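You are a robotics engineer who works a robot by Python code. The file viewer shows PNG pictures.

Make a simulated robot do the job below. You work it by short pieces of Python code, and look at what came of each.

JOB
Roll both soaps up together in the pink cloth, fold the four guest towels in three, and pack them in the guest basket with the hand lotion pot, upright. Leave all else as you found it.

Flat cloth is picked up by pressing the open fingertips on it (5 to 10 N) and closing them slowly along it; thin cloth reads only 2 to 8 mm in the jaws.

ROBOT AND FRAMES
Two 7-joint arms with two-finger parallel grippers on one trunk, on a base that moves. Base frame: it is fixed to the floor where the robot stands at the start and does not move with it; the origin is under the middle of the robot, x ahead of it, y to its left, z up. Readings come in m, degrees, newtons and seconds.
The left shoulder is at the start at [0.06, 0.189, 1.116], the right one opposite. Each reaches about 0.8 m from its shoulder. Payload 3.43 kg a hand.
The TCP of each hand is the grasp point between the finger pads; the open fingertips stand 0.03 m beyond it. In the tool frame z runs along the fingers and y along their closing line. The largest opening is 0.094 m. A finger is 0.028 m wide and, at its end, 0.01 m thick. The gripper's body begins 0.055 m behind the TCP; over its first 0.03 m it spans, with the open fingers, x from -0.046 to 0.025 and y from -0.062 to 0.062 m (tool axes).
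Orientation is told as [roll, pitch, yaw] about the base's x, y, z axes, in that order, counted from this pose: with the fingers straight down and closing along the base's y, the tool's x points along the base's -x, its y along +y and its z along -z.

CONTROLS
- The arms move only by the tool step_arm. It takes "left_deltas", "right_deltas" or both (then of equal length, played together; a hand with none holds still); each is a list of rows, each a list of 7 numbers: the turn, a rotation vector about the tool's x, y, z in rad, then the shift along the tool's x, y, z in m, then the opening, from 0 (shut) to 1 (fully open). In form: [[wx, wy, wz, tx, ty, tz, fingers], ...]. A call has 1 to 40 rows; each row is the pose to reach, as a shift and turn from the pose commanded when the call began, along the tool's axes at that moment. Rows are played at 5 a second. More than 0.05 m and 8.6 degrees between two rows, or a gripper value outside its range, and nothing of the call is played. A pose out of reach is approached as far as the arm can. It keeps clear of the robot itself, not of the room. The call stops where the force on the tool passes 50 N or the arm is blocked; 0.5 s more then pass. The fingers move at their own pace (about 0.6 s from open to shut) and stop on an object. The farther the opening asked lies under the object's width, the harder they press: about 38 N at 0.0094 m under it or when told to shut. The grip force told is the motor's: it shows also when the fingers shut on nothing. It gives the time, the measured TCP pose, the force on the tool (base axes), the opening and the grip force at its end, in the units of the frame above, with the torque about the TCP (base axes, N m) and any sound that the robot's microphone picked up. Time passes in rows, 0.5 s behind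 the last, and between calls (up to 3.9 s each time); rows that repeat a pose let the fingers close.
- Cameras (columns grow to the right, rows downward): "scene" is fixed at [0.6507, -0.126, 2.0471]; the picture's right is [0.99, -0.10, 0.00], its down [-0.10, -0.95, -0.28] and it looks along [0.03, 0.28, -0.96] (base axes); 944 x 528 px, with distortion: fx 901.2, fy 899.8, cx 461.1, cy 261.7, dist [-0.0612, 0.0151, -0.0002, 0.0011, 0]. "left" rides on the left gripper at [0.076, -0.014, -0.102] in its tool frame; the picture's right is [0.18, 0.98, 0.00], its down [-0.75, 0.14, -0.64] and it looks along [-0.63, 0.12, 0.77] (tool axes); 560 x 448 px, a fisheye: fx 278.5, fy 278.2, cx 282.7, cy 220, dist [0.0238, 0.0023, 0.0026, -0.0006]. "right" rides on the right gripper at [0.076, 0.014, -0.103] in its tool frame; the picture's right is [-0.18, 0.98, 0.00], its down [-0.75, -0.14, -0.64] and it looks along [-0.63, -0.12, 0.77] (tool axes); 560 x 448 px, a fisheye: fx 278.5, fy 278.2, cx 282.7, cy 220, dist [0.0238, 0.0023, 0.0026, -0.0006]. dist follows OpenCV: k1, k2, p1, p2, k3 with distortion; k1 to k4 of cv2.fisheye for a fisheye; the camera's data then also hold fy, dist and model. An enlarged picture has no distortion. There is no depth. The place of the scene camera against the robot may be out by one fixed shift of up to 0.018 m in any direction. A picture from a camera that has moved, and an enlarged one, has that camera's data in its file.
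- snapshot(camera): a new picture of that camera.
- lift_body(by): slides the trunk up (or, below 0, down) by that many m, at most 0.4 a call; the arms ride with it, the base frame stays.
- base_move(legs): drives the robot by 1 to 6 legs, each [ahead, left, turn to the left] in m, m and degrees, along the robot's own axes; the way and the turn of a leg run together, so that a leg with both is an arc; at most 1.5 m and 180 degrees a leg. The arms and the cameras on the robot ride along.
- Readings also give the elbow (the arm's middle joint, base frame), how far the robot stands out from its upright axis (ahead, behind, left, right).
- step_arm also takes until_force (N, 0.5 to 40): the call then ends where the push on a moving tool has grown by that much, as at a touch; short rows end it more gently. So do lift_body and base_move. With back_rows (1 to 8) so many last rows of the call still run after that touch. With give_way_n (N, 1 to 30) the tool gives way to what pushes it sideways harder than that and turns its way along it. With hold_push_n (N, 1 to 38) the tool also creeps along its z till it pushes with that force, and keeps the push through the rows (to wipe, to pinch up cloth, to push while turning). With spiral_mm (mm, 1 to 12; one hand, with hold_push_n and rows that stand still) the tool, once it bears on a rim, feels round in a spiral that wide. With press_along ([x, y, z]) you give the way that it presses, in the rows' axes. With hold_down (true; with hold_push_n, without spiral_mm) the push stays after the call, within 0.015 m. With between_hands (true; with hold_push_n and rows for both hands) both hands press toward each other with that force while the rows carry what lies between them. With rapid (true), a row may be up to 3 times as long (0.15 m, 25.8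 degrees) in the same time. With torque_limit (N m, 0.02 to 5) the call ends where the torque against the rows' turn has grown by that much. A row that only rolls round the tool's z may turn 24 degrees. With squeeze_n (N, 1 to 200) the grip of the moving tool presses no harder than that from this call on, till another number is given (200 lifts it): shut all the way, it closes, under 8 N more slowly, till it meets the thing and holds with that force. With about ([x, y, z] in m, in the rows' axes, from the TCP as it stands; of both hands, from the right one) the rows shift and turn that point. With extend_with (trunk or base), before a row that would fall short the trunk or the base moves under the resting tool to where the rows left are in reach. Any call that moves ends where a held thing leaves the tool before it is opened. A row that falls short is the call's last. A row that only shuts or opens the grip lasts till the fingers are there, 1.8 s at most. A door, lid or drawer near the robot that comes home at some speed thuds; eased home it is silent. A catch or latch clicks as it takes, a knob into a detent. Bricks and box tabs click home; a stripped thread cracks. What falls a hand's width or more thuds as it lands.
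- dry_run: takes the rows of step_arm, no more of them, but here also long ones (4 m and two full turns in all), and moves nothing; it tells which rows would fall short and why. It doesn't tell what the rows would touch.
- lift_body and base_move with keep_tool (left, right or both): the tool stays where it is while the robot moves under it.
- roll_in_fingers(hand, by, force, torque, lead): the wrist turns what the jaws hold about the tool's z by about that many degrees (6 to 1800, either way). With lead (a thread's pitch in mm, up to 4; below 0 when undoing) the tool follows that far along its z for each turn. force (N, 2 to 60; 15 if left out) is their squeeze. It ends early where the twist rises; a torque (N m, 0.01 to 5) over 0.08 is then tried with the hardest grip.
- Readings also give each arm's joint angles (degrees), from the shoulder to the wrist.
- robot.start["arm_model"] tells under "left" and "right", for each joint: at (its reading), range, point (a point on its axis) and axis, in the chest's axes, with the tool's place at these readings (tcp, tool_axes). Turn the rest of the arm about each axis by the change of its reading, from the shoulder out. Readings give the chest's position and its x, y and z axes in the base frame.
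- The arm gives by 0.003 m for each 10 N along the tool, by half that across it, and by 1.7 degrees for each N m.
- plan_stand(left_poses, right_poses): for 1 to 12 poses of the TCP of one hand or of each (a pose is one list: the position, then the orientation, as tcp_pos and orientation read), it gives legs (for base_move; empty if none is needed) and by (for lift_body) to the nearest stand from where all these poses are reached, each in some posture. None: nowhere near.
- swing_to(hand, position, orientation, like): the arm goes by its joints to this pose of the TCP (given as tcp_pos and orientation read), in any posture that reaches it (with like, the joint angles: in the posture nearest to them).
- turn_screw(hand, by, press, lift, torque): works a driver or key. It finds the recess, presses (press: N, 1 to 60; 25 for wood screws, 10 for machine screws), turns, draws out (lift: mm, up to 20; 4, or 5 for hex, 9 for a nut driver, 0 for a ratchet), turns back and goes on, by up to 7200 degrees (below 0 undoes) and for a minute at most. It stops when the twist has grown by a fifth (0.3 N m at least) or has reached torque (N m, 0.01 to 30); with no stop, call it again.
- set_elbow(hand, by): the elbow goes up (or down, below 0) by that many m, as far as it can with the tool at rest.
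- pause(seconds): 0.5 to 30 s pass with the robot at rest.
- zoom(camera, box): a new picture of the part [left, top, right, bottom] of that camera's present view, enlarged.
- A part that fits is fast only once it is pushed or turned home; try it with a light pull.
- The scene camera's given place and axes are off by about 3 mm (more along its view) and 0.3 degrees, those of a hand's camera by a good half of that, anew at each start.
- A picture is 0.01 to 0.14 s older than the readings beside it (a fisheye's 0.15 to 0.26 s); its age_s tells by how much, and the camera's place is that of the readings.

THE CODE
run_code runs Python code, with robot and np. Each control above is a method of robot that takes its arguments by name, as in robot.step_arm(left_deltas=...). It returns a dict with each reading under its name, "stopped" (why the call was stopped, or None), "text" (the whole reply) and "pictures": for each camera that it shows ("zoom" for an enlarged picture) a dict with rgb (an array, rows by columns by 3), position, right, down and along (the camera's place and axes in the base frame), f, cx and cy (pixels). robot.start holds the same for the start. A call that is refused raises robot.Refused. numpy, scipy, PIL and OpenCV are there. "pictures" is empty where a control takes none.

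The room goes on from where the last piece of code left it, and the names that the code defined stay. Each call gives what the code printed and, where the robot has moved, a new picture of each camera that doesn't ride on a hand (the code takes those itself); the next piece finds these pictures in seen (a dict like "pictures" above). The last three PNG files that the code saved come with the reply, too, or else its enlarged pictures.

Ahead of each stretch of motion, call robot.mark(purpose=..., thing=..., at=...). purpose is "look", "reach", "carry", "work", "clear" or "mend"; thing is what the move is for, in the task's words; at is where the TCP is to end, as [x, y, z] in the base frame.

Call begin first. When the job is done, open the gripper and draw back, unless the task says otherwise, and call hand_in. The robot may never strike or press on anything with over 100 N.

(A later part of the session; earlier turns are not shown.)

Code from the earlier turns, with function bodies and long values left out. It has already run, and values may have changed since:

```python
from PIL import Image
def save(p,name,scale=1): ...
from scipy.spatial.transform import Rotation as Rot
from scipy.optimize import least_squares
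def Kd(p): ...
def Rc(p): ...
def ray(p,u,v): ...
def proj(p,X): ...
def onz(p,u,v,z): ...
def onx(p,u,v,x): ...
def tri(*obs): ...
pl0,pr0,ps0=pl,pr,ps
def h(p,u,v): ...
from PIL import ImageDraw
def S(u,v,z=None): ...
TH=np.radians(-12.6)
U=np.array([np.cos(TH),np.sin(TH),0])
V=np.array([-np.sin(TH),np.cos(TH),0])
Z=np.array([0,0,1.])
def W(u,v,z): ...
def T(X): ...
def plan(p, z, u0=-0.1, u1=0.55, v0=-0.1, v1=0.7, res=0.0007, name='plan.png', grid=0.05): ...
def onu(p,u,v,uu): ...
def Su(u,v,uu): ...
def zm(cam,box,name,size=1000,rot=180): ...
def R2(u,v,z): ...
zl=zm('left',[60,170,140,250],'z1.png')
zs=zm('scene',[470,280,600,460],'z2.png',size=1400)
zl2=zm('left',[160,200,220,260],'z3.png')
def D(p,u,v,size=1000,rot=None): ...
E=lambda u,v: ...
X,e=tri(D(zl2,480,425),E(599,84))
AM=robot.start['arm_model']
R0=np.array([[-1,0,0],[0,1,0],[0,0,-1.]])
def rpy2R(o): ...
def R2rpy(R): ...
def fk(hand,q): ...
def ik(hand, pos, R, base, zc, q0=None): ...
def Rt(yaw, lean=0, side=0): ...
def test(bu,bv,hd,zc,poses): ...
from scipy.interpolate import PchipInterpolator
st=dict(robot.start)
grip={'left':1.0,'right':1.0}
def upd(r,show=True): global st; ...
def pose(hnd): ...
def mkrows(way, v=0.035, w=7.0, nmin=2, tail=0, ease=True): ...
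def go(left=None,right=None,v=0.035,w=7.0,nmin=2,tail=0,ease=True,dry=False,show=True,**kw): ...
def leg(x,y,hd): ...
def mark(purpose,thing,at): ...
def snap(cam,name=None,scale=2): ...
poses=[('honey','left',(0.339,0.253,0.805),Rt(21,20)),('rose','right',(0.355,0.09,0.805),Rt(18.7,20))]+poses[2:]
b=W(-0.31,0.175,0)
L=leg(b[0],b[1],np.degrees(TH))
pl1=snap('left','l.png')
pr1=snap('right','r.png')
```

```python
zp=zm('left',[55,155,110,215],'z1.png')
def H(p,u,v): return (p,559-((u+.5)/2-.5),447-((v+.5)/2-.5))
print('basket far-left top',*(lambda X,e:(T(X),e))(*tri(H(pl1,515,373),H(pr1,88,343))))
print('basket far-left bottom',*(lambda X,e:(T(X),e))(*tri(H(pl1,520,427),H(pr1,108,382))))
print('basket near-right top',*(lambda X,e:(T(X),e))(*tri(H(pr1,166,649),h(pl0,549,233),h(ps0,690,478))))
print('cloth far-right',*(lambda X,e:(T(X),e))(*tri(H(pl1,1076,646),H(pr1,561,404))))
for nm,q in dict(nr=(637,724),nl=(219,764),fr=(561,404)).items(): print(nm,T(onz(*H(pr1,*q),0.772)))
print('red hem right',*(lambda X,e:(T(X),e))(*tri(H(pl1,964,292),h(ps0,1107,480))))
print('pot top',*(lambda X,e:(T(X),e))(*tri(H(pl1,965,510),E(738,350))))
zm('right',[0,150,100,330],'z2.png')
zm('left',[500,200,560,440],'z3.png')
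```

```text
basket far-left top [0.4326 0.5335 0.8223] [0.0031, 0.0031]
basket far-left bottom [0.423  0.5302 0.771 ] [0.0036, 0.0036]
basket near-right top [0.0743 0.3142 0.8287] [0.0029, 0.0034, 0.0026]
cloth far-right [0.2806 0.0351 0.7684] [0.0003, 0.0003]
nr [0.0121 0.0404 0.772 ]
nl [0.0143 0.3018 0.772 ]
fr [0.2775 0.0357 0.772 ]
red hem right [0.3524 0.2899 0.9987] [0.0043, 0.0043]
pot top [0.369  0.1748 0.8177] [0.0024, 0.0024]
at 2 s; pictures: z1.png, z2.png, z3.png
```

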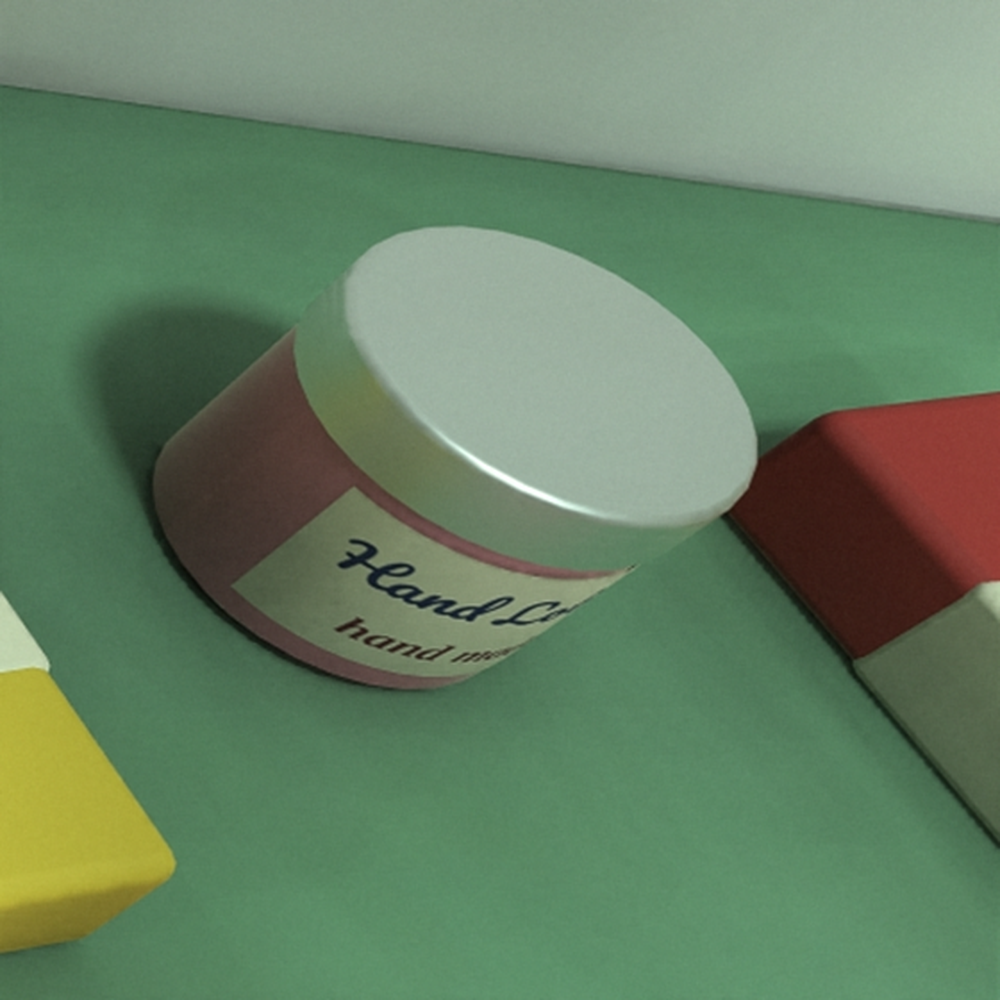

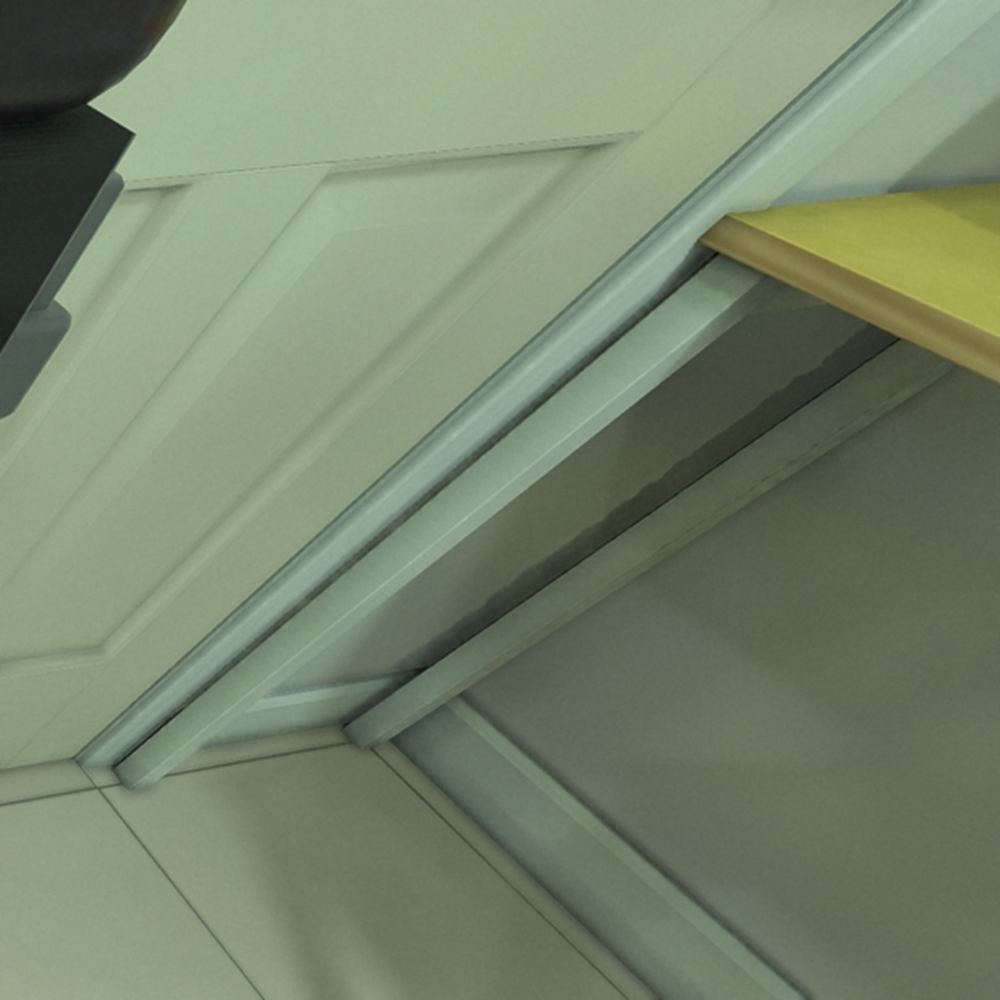

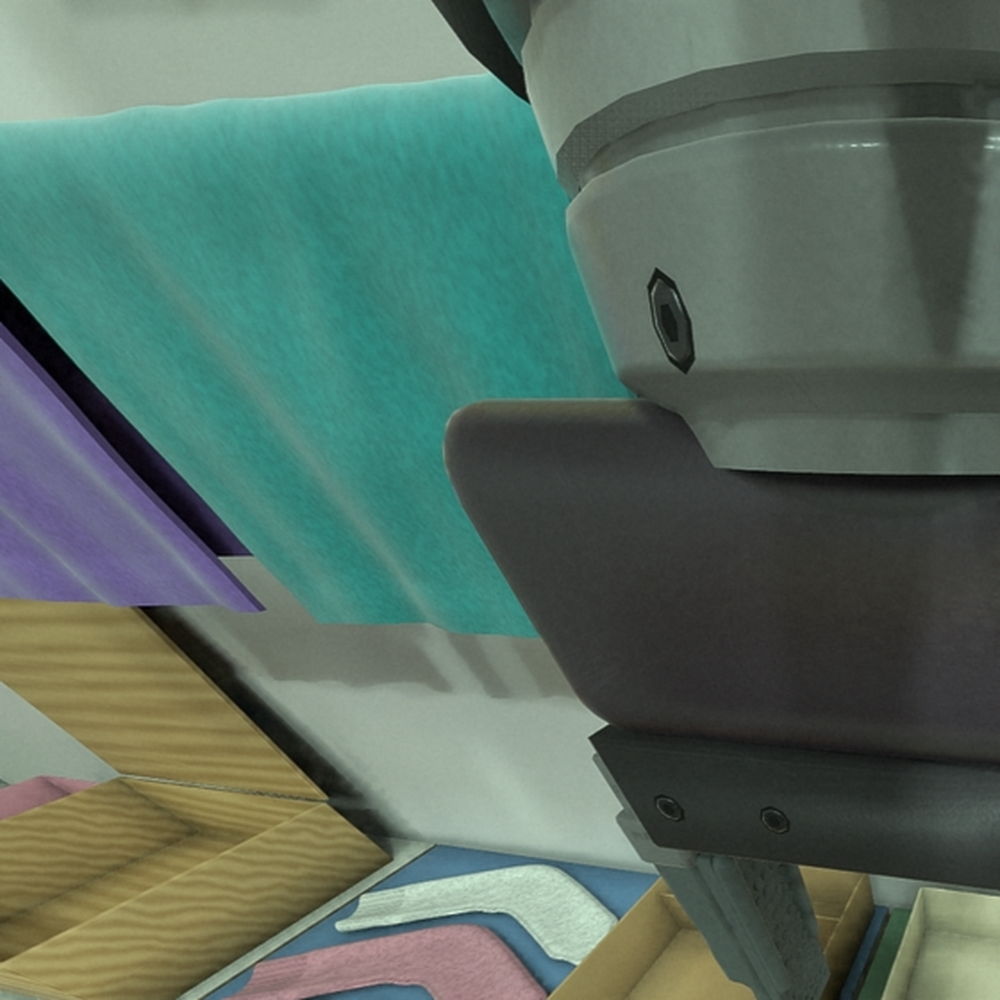

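```python
def dirv(yaw): return np.cos(np.radians(yaw))*U+np.sin(np.radians(yaw))*V
RL=Rt(21,20);RR=Rt(18.7,20)
gL=W(0.337,0.249,0.808)-0.0125*dirv(21);gR=W(0.353,0.085,0.808)-0.0125*dirv(18.7)
pL=gL-0.06*RL[:,2];pR=gR-0.06*RR[:,2]
wl=[(W(0.26,0.32,0.94),Rt(14,13),0.07),(pL,RL,0.056)];wr=[(W(0.22,0.072,0.94),Rt(12,13),0.07),(pR,RR,0.056)]
go(wl+[(gL,RL,0.056)],wr+[(gR,RR,0.056)],dry=True)
```

```text
13 rows; every row is in reach
at 2 s; pictures: scene
```

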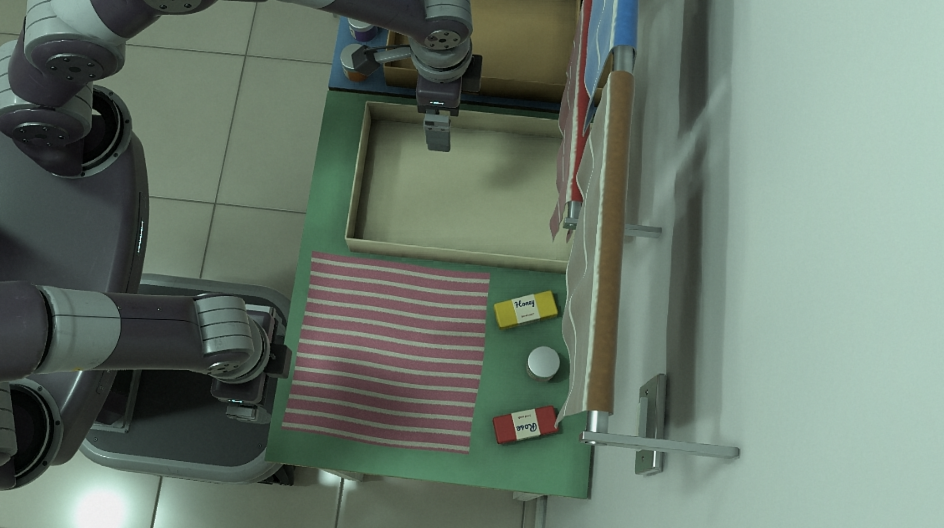

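```python
mark('reach','soaps',gL)
go(wl,wr)
def overlay(p,name,pts=[],segs=[],scale=2,rot=True):
    im=Image.fromarray(p['rgb']).resize((int(p['rgb'].shape[1]*scale),int(p['rgb'].shape[0]*scale)),Image.LANCZOS);d=ImageDraw.Draw(im)
    for a,b in segs:
        uv=(proj(p,np.linspace(a,b,10))+.5)*scale-.5;d.line([tuple(x) for x in uv],fill=(0,255,255),width=1)
    for X in pts:
        x,y=(proj(p,X)[0]+.5)*scale-.5;d.ellipse([x-3,y-3,x+3,y+3],outline=(255,0,255))
    (im.rotate(180) if rot else im).save(name)
def rect(c,yaw,l,w):
    a=dirv(yaw)*l/2;b=dirv(yaw+90)*w/2;P=[c+a+b,c+a-b,c-a-b,c-a+b];return [(P[i],P[(i+1)%4]) for i in range(4)]
pl=snap('left');pr=snap('right')
sg=rect(W(0.337,0.249,0.794),21,0.086,0.036)+rect(W(0.353,0.085,0.794),18.7,0.086,0.036)
overlay(pl,'l.png',[gL+0.022*RL[:,2]],sg);overlay(pr,'r.png',[gR+0.022*RR[:,2]],sg)
```

```text
t 5.8 stopped None
  left T [0.306  0.2372 0.8649] rpy [-0.1, -20.1, 8.3] F [-1.1, -0.2, 0.7] w 0.0558 gf 0.0 q [-17.1, 58.5, 9.6, 66.9, -24.0, 30.9, 56.9]
  right T [0.3208 0.0742 0.865 ] rpy [0.0, -19.9, 6.1] F [-0.4, -0.7, -0.5] w 0.0558 gf 0.0 q [-7.5, 55.8, 14.0, 65.7, 8.6, 25.1, -18.0]
   left joints allow a turn about the tool's z of: [230.0, -120.0] | right joints allow a turn about the tool's z of: [190.0, -150.0]
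at 6 s; pictures: scene, l.png, r.png
```

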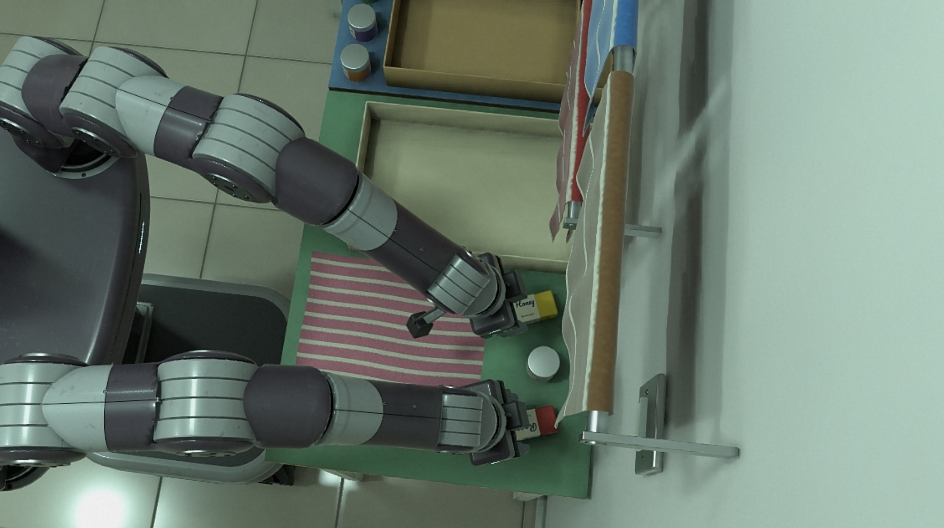

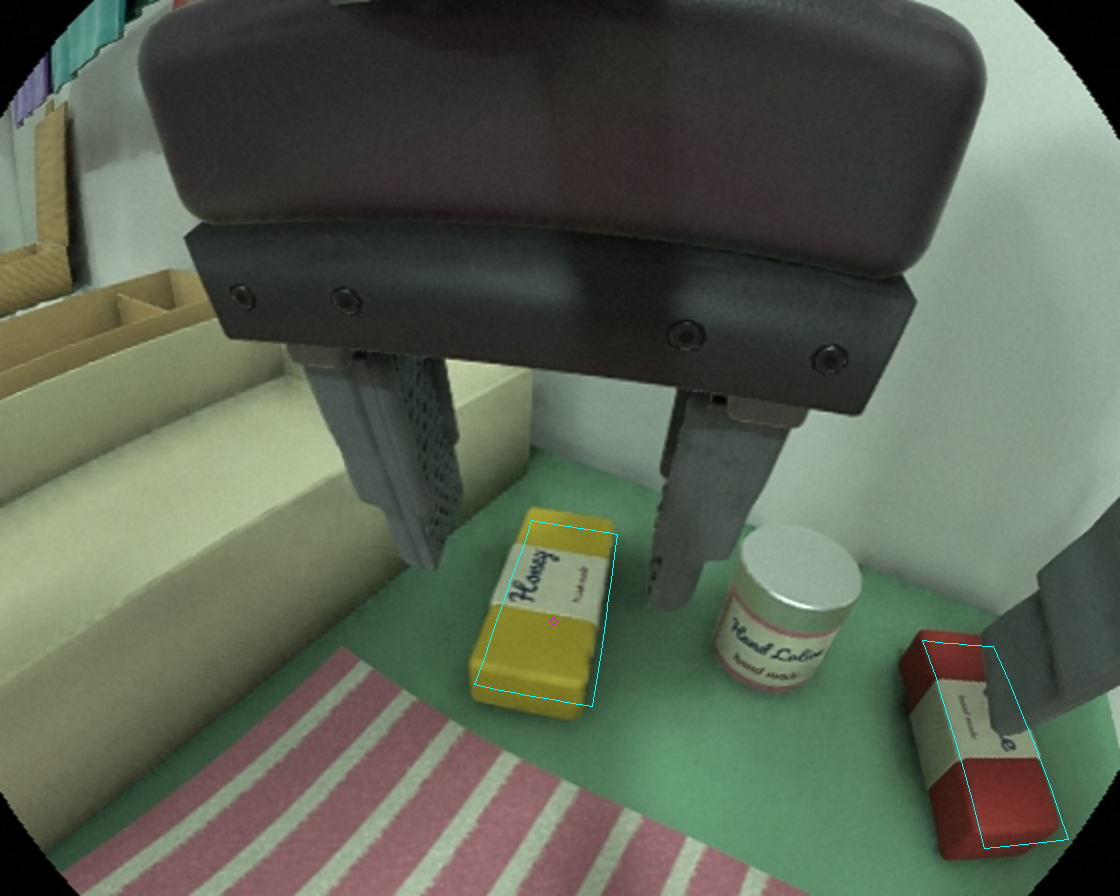

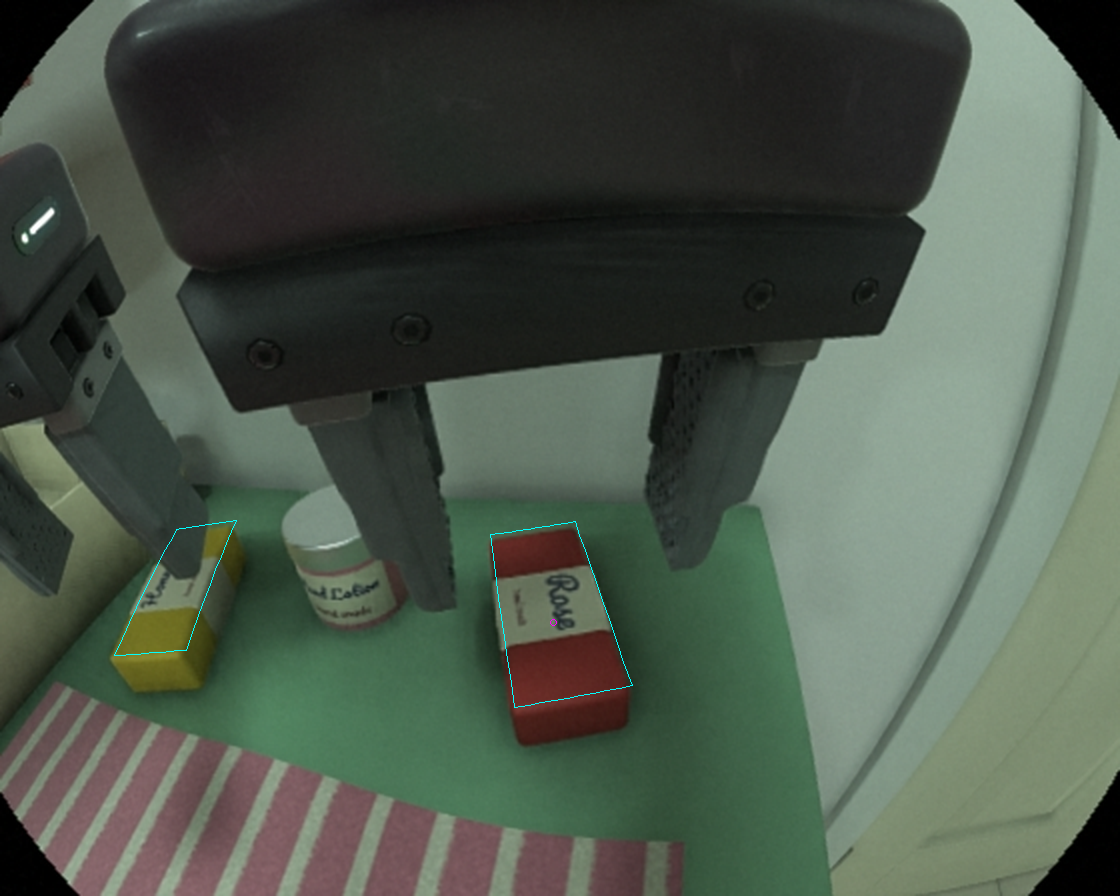

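```python
for z in (0.79,0.794,0.798,0.802):
    P=np.array([T(onz(*H(pl,*q),z)) for q in [(526,508),(615,519),(587,680),(470,660)]]);print(z,'L honey',P.mean(0),np.linalg.norm(P[0]+P[1]-P[2]-P[3])/2,np.linalg.norm(P[0]+P[3]-P[2]-P[1])/2)
    P=np.array([T(onz(*H(pr,*q),z)) for q in [(491,539),(578,527),(630,688),(512,709)]]);print(z,'R rose ',P.mean(0),np.linalg.norm(P[0]+P[1]-P[2]-P[3])/2,np.linalg.norm(P[0]+P[3]-P[2]-P[1])/2)
for z in (0.768,0.772,0.776):
    print(z,'cloth fl from L',T(onz(*H(pl,342,646),z)),'from R',T(onz(*H(pr,57,682),z)),'fr',T(onz(*H(pr,684,843),z)))
```

```text
0.79 L honey [0.348  0.2568 0.79  ] 0.08809538653408287 0.03880269922924617
0.79 R rose  [0.3544 0.0851 0.79  ] 0.08539389179335188 0.03709915891593128
0.794 L honey [0.3442 0.2549 0.794 ] 0.08566181232043417 0.037730801460482404
0.794 R rose  [0.3506 0.0842 0.794 ] 0.08305593445472492 0.036083439301532065
0.798 L honey [0.3404 0.2529 0.798 ] 0.08322823810678548 0.036658903691718696
0.798 R rose  [0.3468 0.0834 0.798 ] 0.08071797711609792 0.03506771968713286
0.802 L honey [0.3366 0.2509 0.802 ] 0.08079466389313676 0.035587005922955044
0.802 R rose  [0.343  0.0825 0.802 ] 0.07838001977747074 0.034052000072733644
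0.768 cloth fl from L [0.288  0.3133 0.768 ] from R [0.2785 0.3087 0.768 ] fr [0.2773 0.0348 0.768 ]
0.772 cloth fl from L [0.2862 0.3102 0.772 ] from R [0.277  0.3026 0.772 ] fr [0.2758 0.0353 0.772 ]
0.776 cloth fl from L [0.2843 0.3072 0.776 ] from R [0.2755 0.2966 0.776 ] fr [0.2743 0.0357 0.776 ]
at 6 s; pictures: none, as the robot has not moved
```

```python
gL=W(0.341,0.2525,0.811)-0.0125*dirv(21);gR=W(0.352,0.0848,0.807)-0.0125*dirv(18.7)
mark('reach','soaps',gL)
go([(gL,RL,0.054)],[(gR,RR,0.054)],v=0.022,show=False)
go([(None,None,0.0)],[(None,None,0.0)],nmin=1,tail=3,squeeze_n=20)
pl=snap('left','l.png',1.5);pr=snap('right','r.png',1.5)
```

```text
t 9.5 stopped None
  left T [0.3289 0.2479 0.8137] rpy [0.0, -19.7, 8.5] F [-1.8, 1.0, 7.5] w 0.0353 gf 18.3 q [-15.3, 70.9, 6.9, 55.6, -21.8, 32.4, 53.2]
  right T [0.3406 0.0807 0.8088] rpy [0.0, -20.1, 6.1] F [-0.8, -0.6, 3.9] w 0.0353 gf 18.4 q [-7.9, 68.8, 11.3, 54.3, 8.2, 26.0, -17.3]
   left joints allow a turn about the tool's z of: [220.0, -120.0] | right joints allow a turn about the tool's z of: [190.0, -150.0]
at 10 s; pictures: scene, l.png, r.png
```

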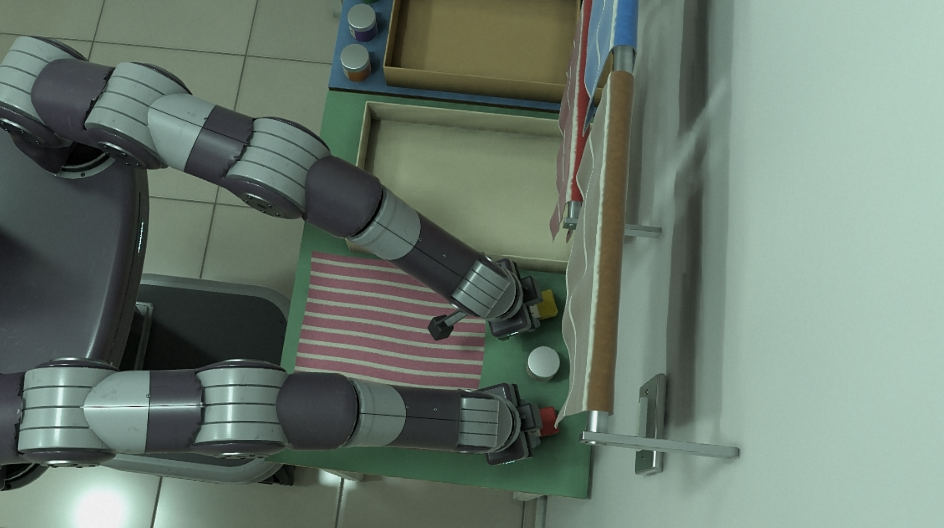

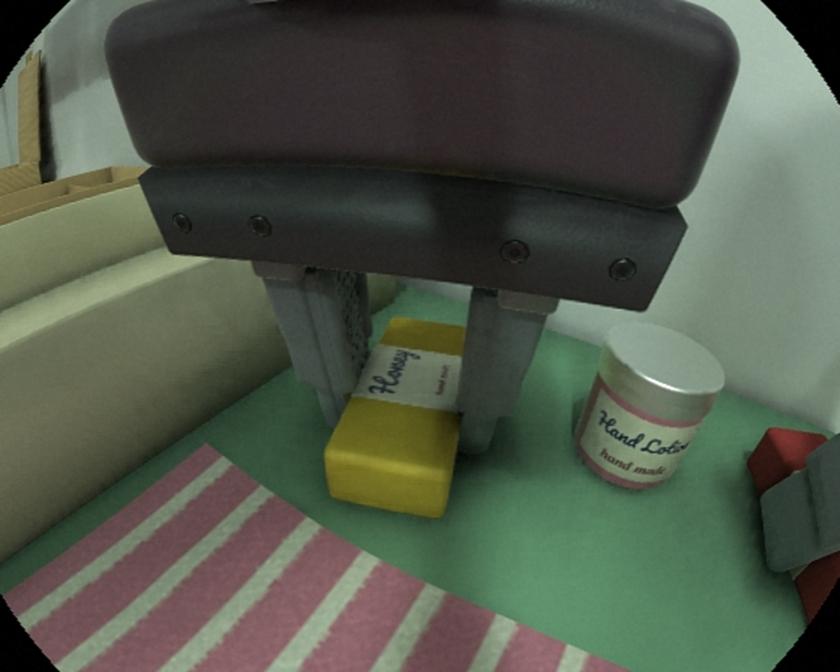

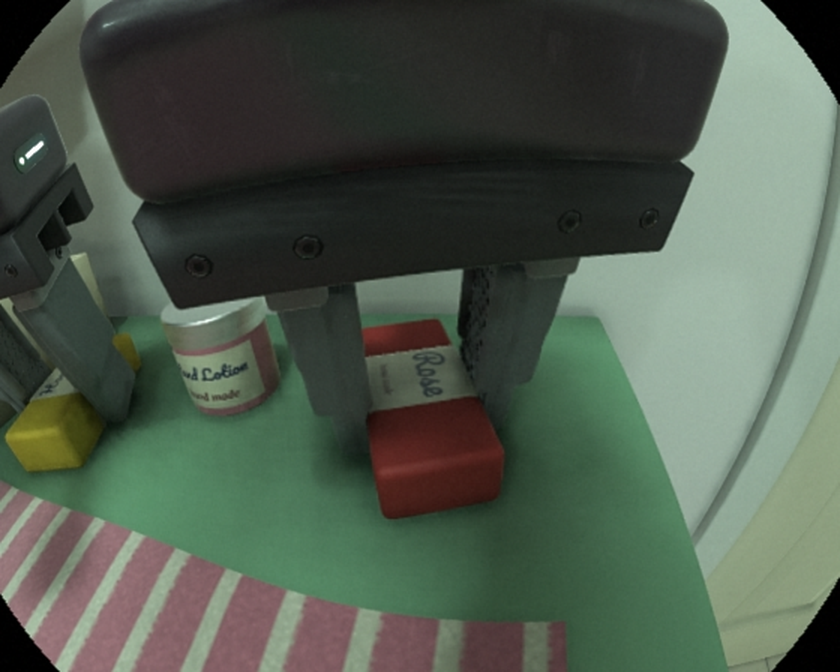

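```python
def toolray(p,u,v,pos,R):
    o,w=ray(p,u,v);return R.T@(o-pos),R.T@w
pos1=np.array([0,0,0.]);
# left camera pose in tool from the present picture
P_,R_=pose('left')
def tr(u,v,sc): 
    return toolray(pl,559-((u+.5)/sc-.5),447-((v+.5)/sc-.5),P_,R_)
for (u,v,y) in ((376,553,0.047),(722,612,-0.047),(437,568,0.028),(650,605,-0.028),(403,482,0.047)):
    o,w=tr(u,v,2);print(o+w*(y-o[1])/w[1], 'x=.014:',o+w*(0.014-o[0])/w[0])
def H15(p,u,v): return (p,559-((u+.5)/1.5-.5),447-((v+.5)/1.5-.5))
for z in (0.772,0.776,0.78):
    a=T(onz(*H15(pl,330,497),z));b=T(onz(*H15(pl,443,517),z));print(z,'L',(a+b)/2,np.linalg.norm(a-b))
    a=T(onz(*H15(pr,384,518),z));b=T(onz(*H15(pr,498,499),z));print(z,'R',(a+b)/2,np.linalg.norm(a-b))
```

```text
[0.014  0.047  0.0274] x=.014: [0.014  0.047  0.0274]
[ 0.0133 -0.047   0.0292] x=.014: [ 0.014  -0.0467  0.0278]
[0.0158 0.028  0.025 ] x=.014: [0.014  0.0293 0.0288]
[ 0.0133 -0.028   0.0306] x=.014: [ 0.014  -0.0279  0.0293]
[-0.0097  0.047   0.0257] x=.014: [ 0.014   0.0302 -0.0092]
0.772 L [0.3035 0.2408 0.772 ] 0.03745243201285159
0.772 R [0.3137 0.0703 0.772 ] 0.03625805154478102
0.776 L [0.301  0.2392 0.776 ] 0.0361136498140007
0.776 R [0.3108 0.0699 0.776 ] 0.03490891474311472
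0.78 L [0.2986 0.2375 0.78  ] 0.034774867615149904
0.78 R [0.3078 0.0695 0.78  ] 0.03355977794144845
at 10 s; pictures: none, as the robot has not moved
```

```python
tL=W(0.115,0.229,0.8145);tR=W(0.108,0.109,0.810)
RL2=Rt(-90,20);RR2=Rt(90,20)
wl=[(W(0.315,0.243,0.86),Rt(18,20),None),(W(0.21,0.262,0.905),Rt(-35,20),None)]
wr=[(W(0.327,0.076,0.856),Rt(20,20),None),(W(0.21,0.075,0.88),Rt(54,20),None)]
wl2=[(W(0.125,0.243,0.865),Rt(-85,20),None),(tL+0.025*Z,RL2,None)];wr2=[(W(0.118,0.097,0.858),Rt(86,20),None),(tR+0.025*Z,RR2,None)]
r=go(wl+wl2+[(tL,RL2,None)],wr+wr2+[(tR,RR2,None)],dry=True)
if 'every row is in reach' in r['text']:
    mark('carry','soaps',tL)
    go(wl,wr)
    pl=snap('left','l.png');pr=snap('right','r.png')
```

```text
20 rows; every row is in reach
t 12.2 stopped None
  left T [0.21   0.2621 0.9023] rpy [0.3, -20.2, -47.5] F [-1.4, -0.1, -0.5] w 0.0353 gf 17.8 q [-8.7, 31.4, 25.6, 91.6, 34.0, 15.4, -58.1]
  right T [0.2096 0.0752 0.8783] rpy [0.2, -20.0, 41.4] F [0.5, -0.8, -0.8] w 0.0353 gf 18.5 q [-4.5, 32.3, 34.1, 81.3, 39.6, 24.1, -84.5]
   left joints allow a turn about the tool's z of: [120.0, -240.0] | right joints allow a turn about the tool's z of: [260.0, -100.0]
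at 12 s; pictures: scene, l.png, r.png
```

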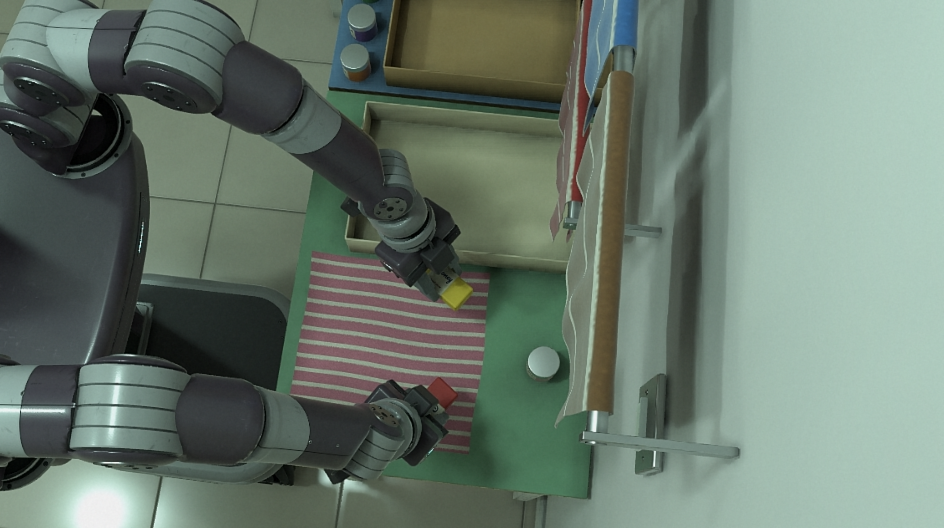

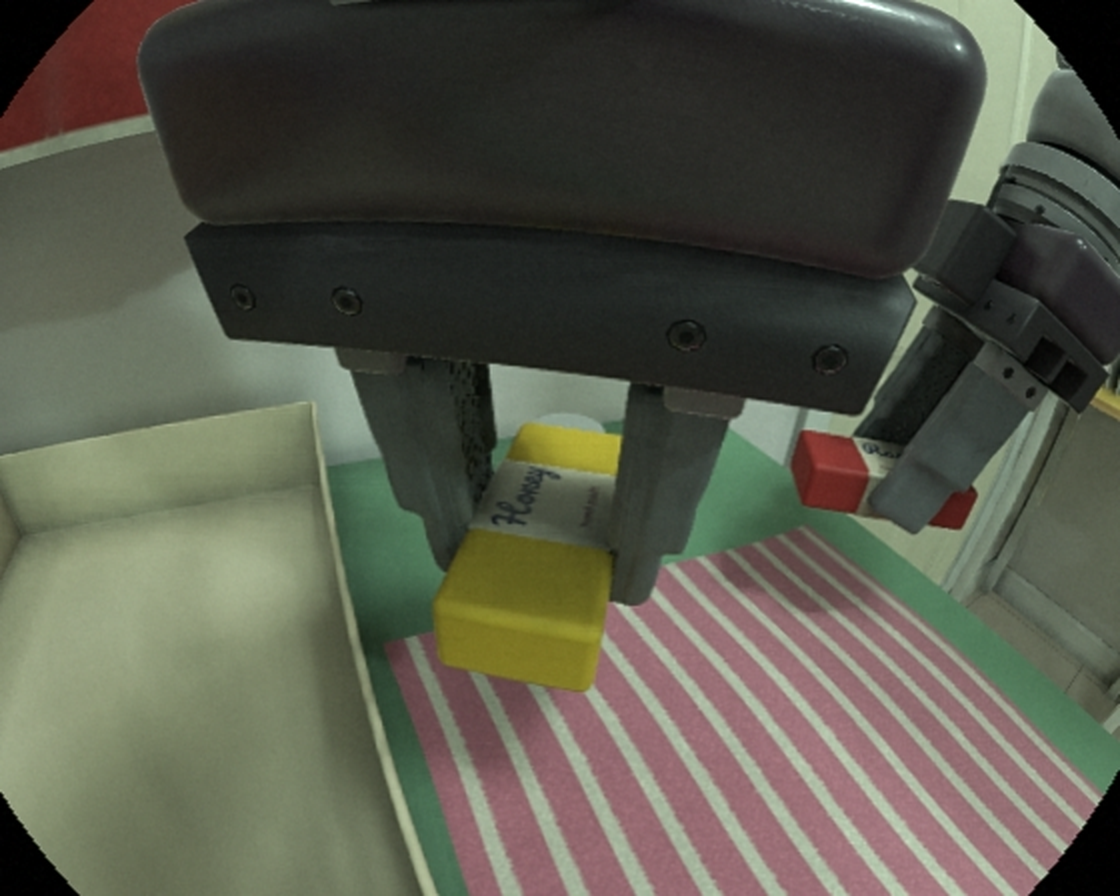

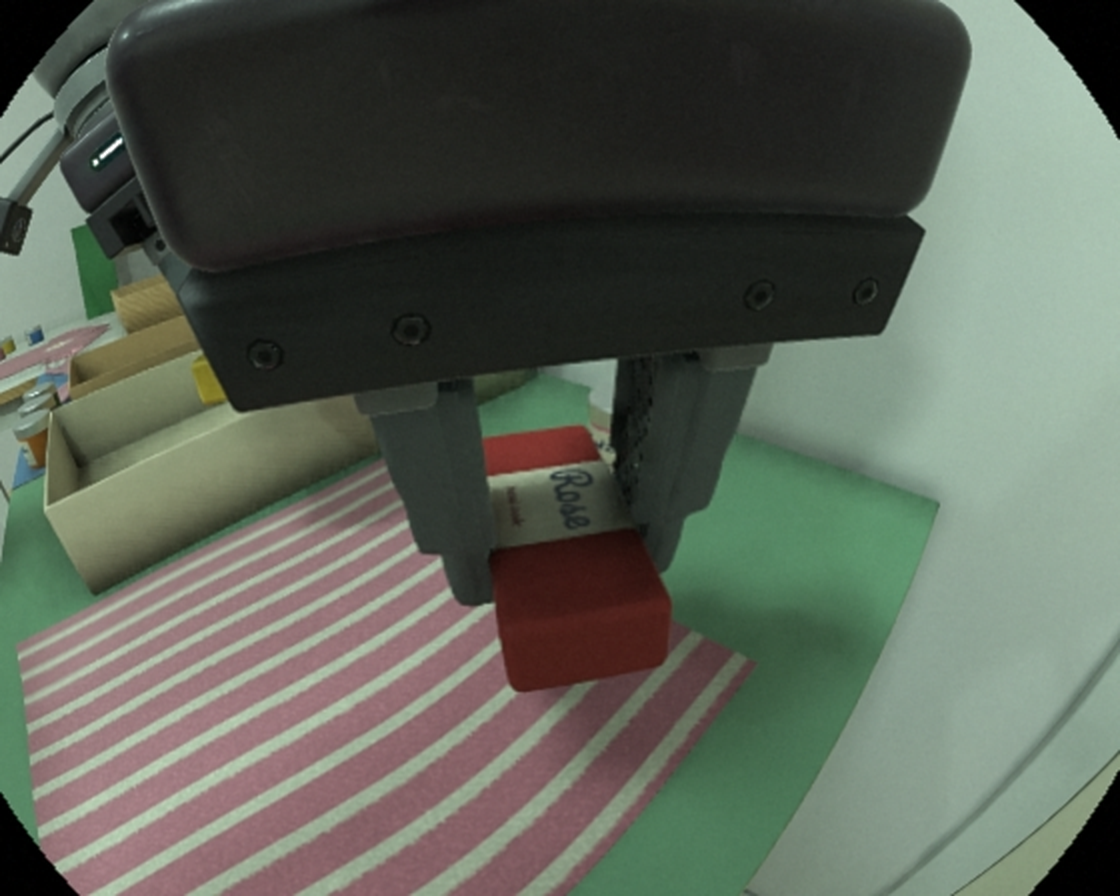

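```python
zm('left',[0,190,50,290],'z1.png')
zm('right',[510,230,560,320],'z2.png')
```

```text
at 12 s; pictures: z1.png, z2.png
```

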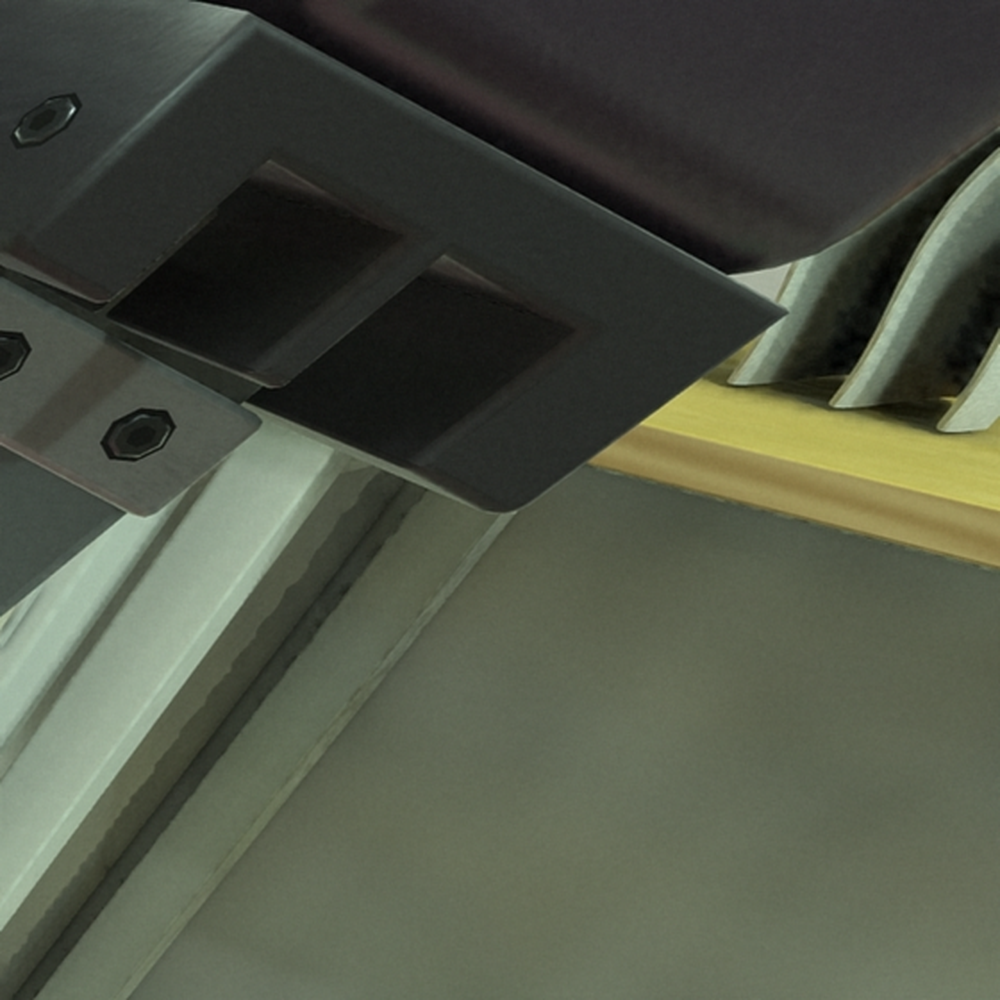

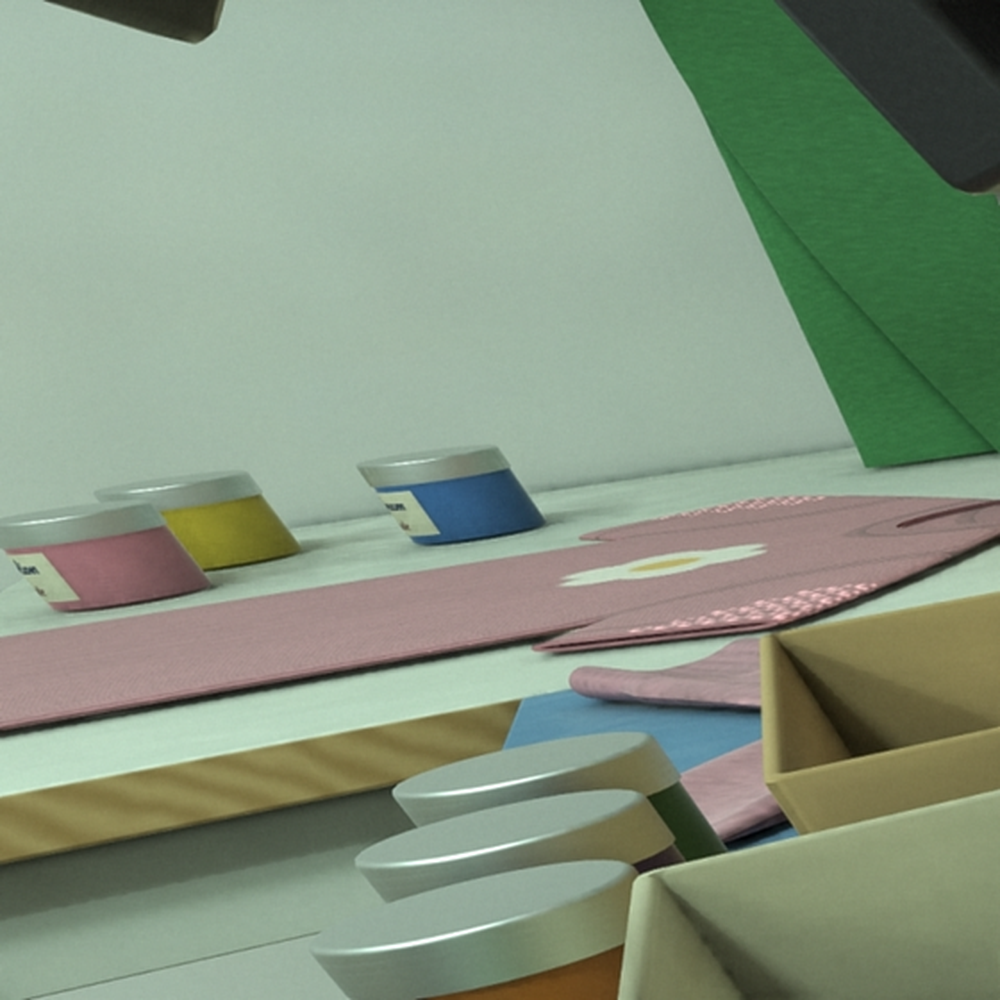

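```python
go(wl2,wr2)
pl=snap('left','l.png');pr=snap('right','r.png')
zm('left',[0,150,70,330],'z1.png')
```

```text
t 14.8 stopped None
  left T [0.1147 0.2291 0.8396] rpy [-0.4, -19.7, -102.7] F [-0.4, 0.6, -1.0] w 0.0353 gf 18.2 q [-10.0, 28.1, 44.7, 84.8, 46.9, 27.2, -123.5]
  right T [0.1087 0.1094 0.8346] rpy [0.0, -19.9, 77.5] F [1.2, -0.5, -0.6] w 0.0353 gf 18.5 q [-8.7, 24.4, 51.5, 82.0, 47.8, 26.9, -125.1]
   left joints allow a turn about the tool's z of: [60.0, -310.0] | right joints allow a turn about the tool's z of: [320.0, -60.0]
at 15 s; pictures: scene, l.png, r.png, z1.png
```

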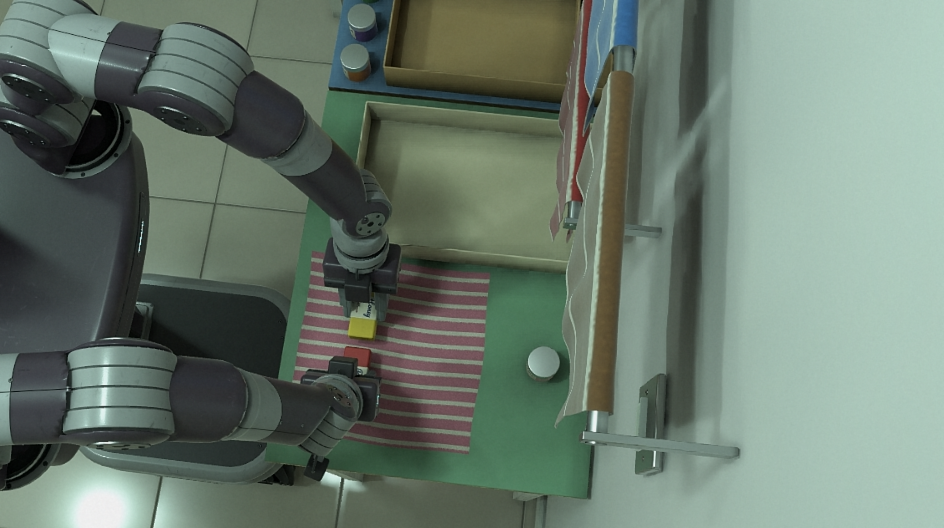

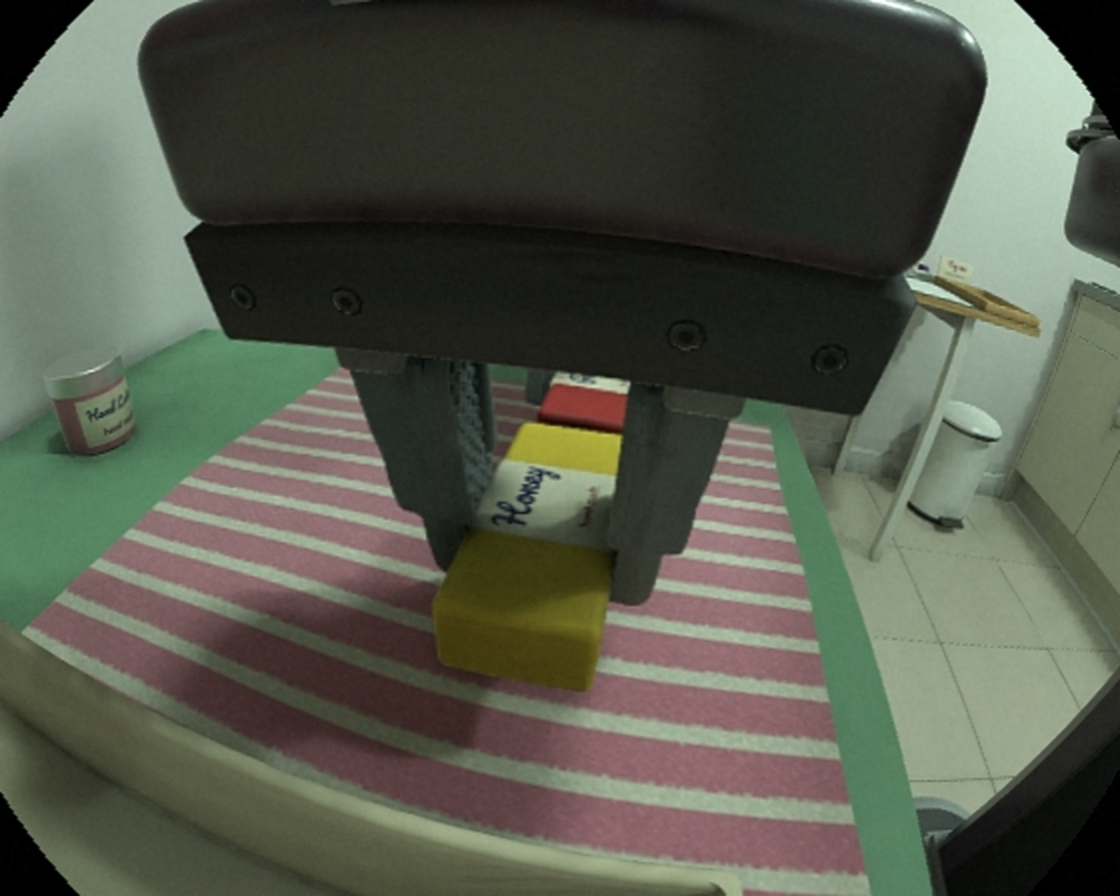

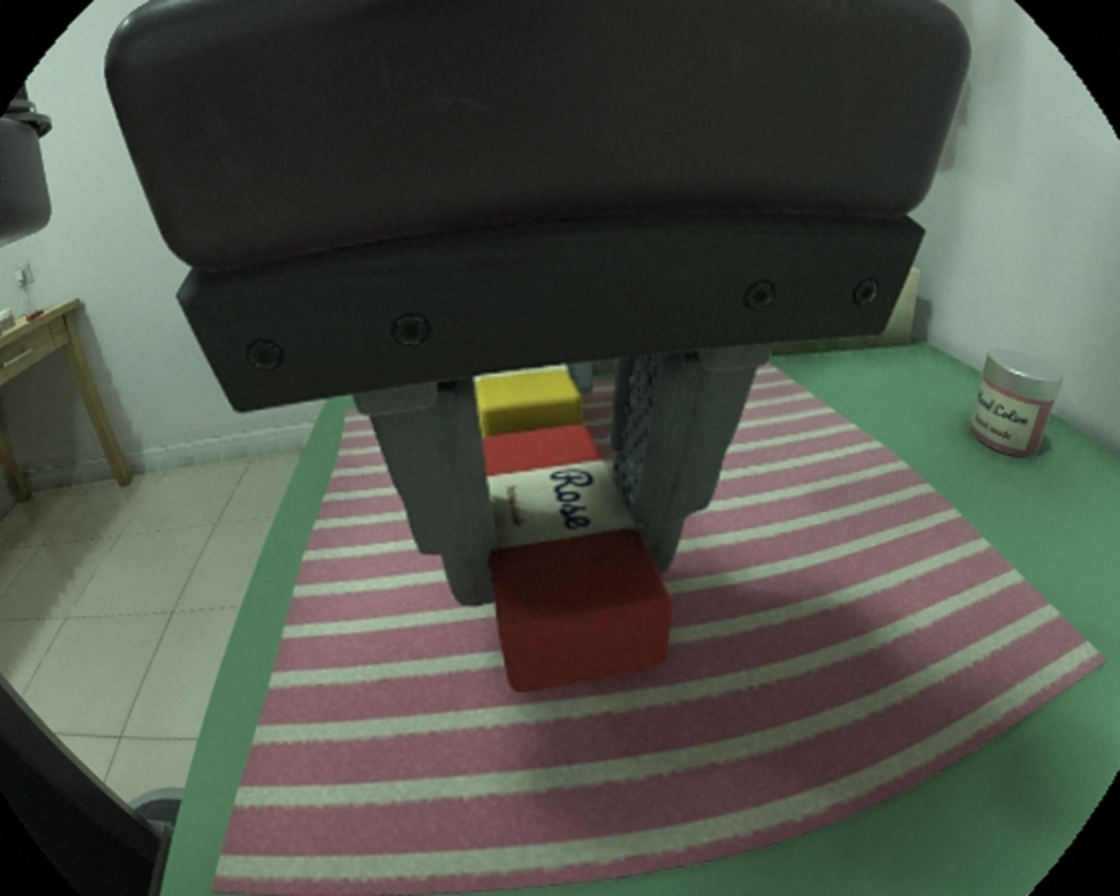

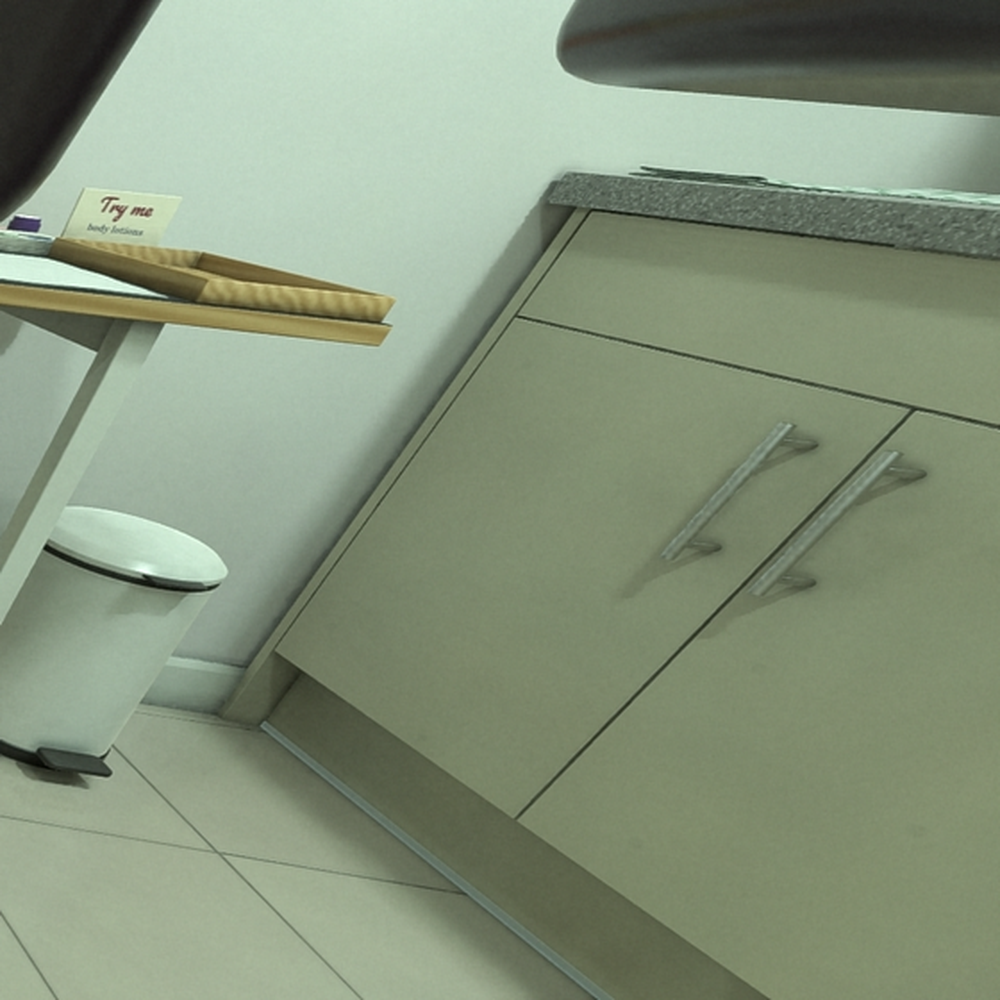

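```python
zc=zm('left',[0,285,30,320],'z1.png')
zd=zm('right',[515,265,560,325],'z2.png')
ze=zm('left',[30,270,115,330],'z3.png')
for q in ((1003,498),(1057,566),(1120,640)): print(T(onz(*H(pl,*q),0)))
for q in ((123,486),(24,501)): print(T(onz(*H(pr,*q),0)))
print('try me legs',T(onz(*H(pl,873,560),0)),T(onz(*H(pl,838,476),0)),'bin',T(onz(*H(pl,945,528),0)))
ps=snap('scene')
zs=zm('scene',[300,280,440,420],'z0.png')
```

```text
[-1.4711 -1.3603  0.    ]
[-1.4864 -0.9421 -0.    ]
[-1.5547 -0.5885  0.    ]
[-1.3883  1.7585  0.    ]
[-2.0077  1.7742  0.    ]
try me legs [-0.6802 -0.8672  0.    ] [-0.692  -1.3265  0.    ] bin [-1.0396 -1.0865  0.    ]
at 15 s; pictures: z2.png, z3.png, z0.png
```

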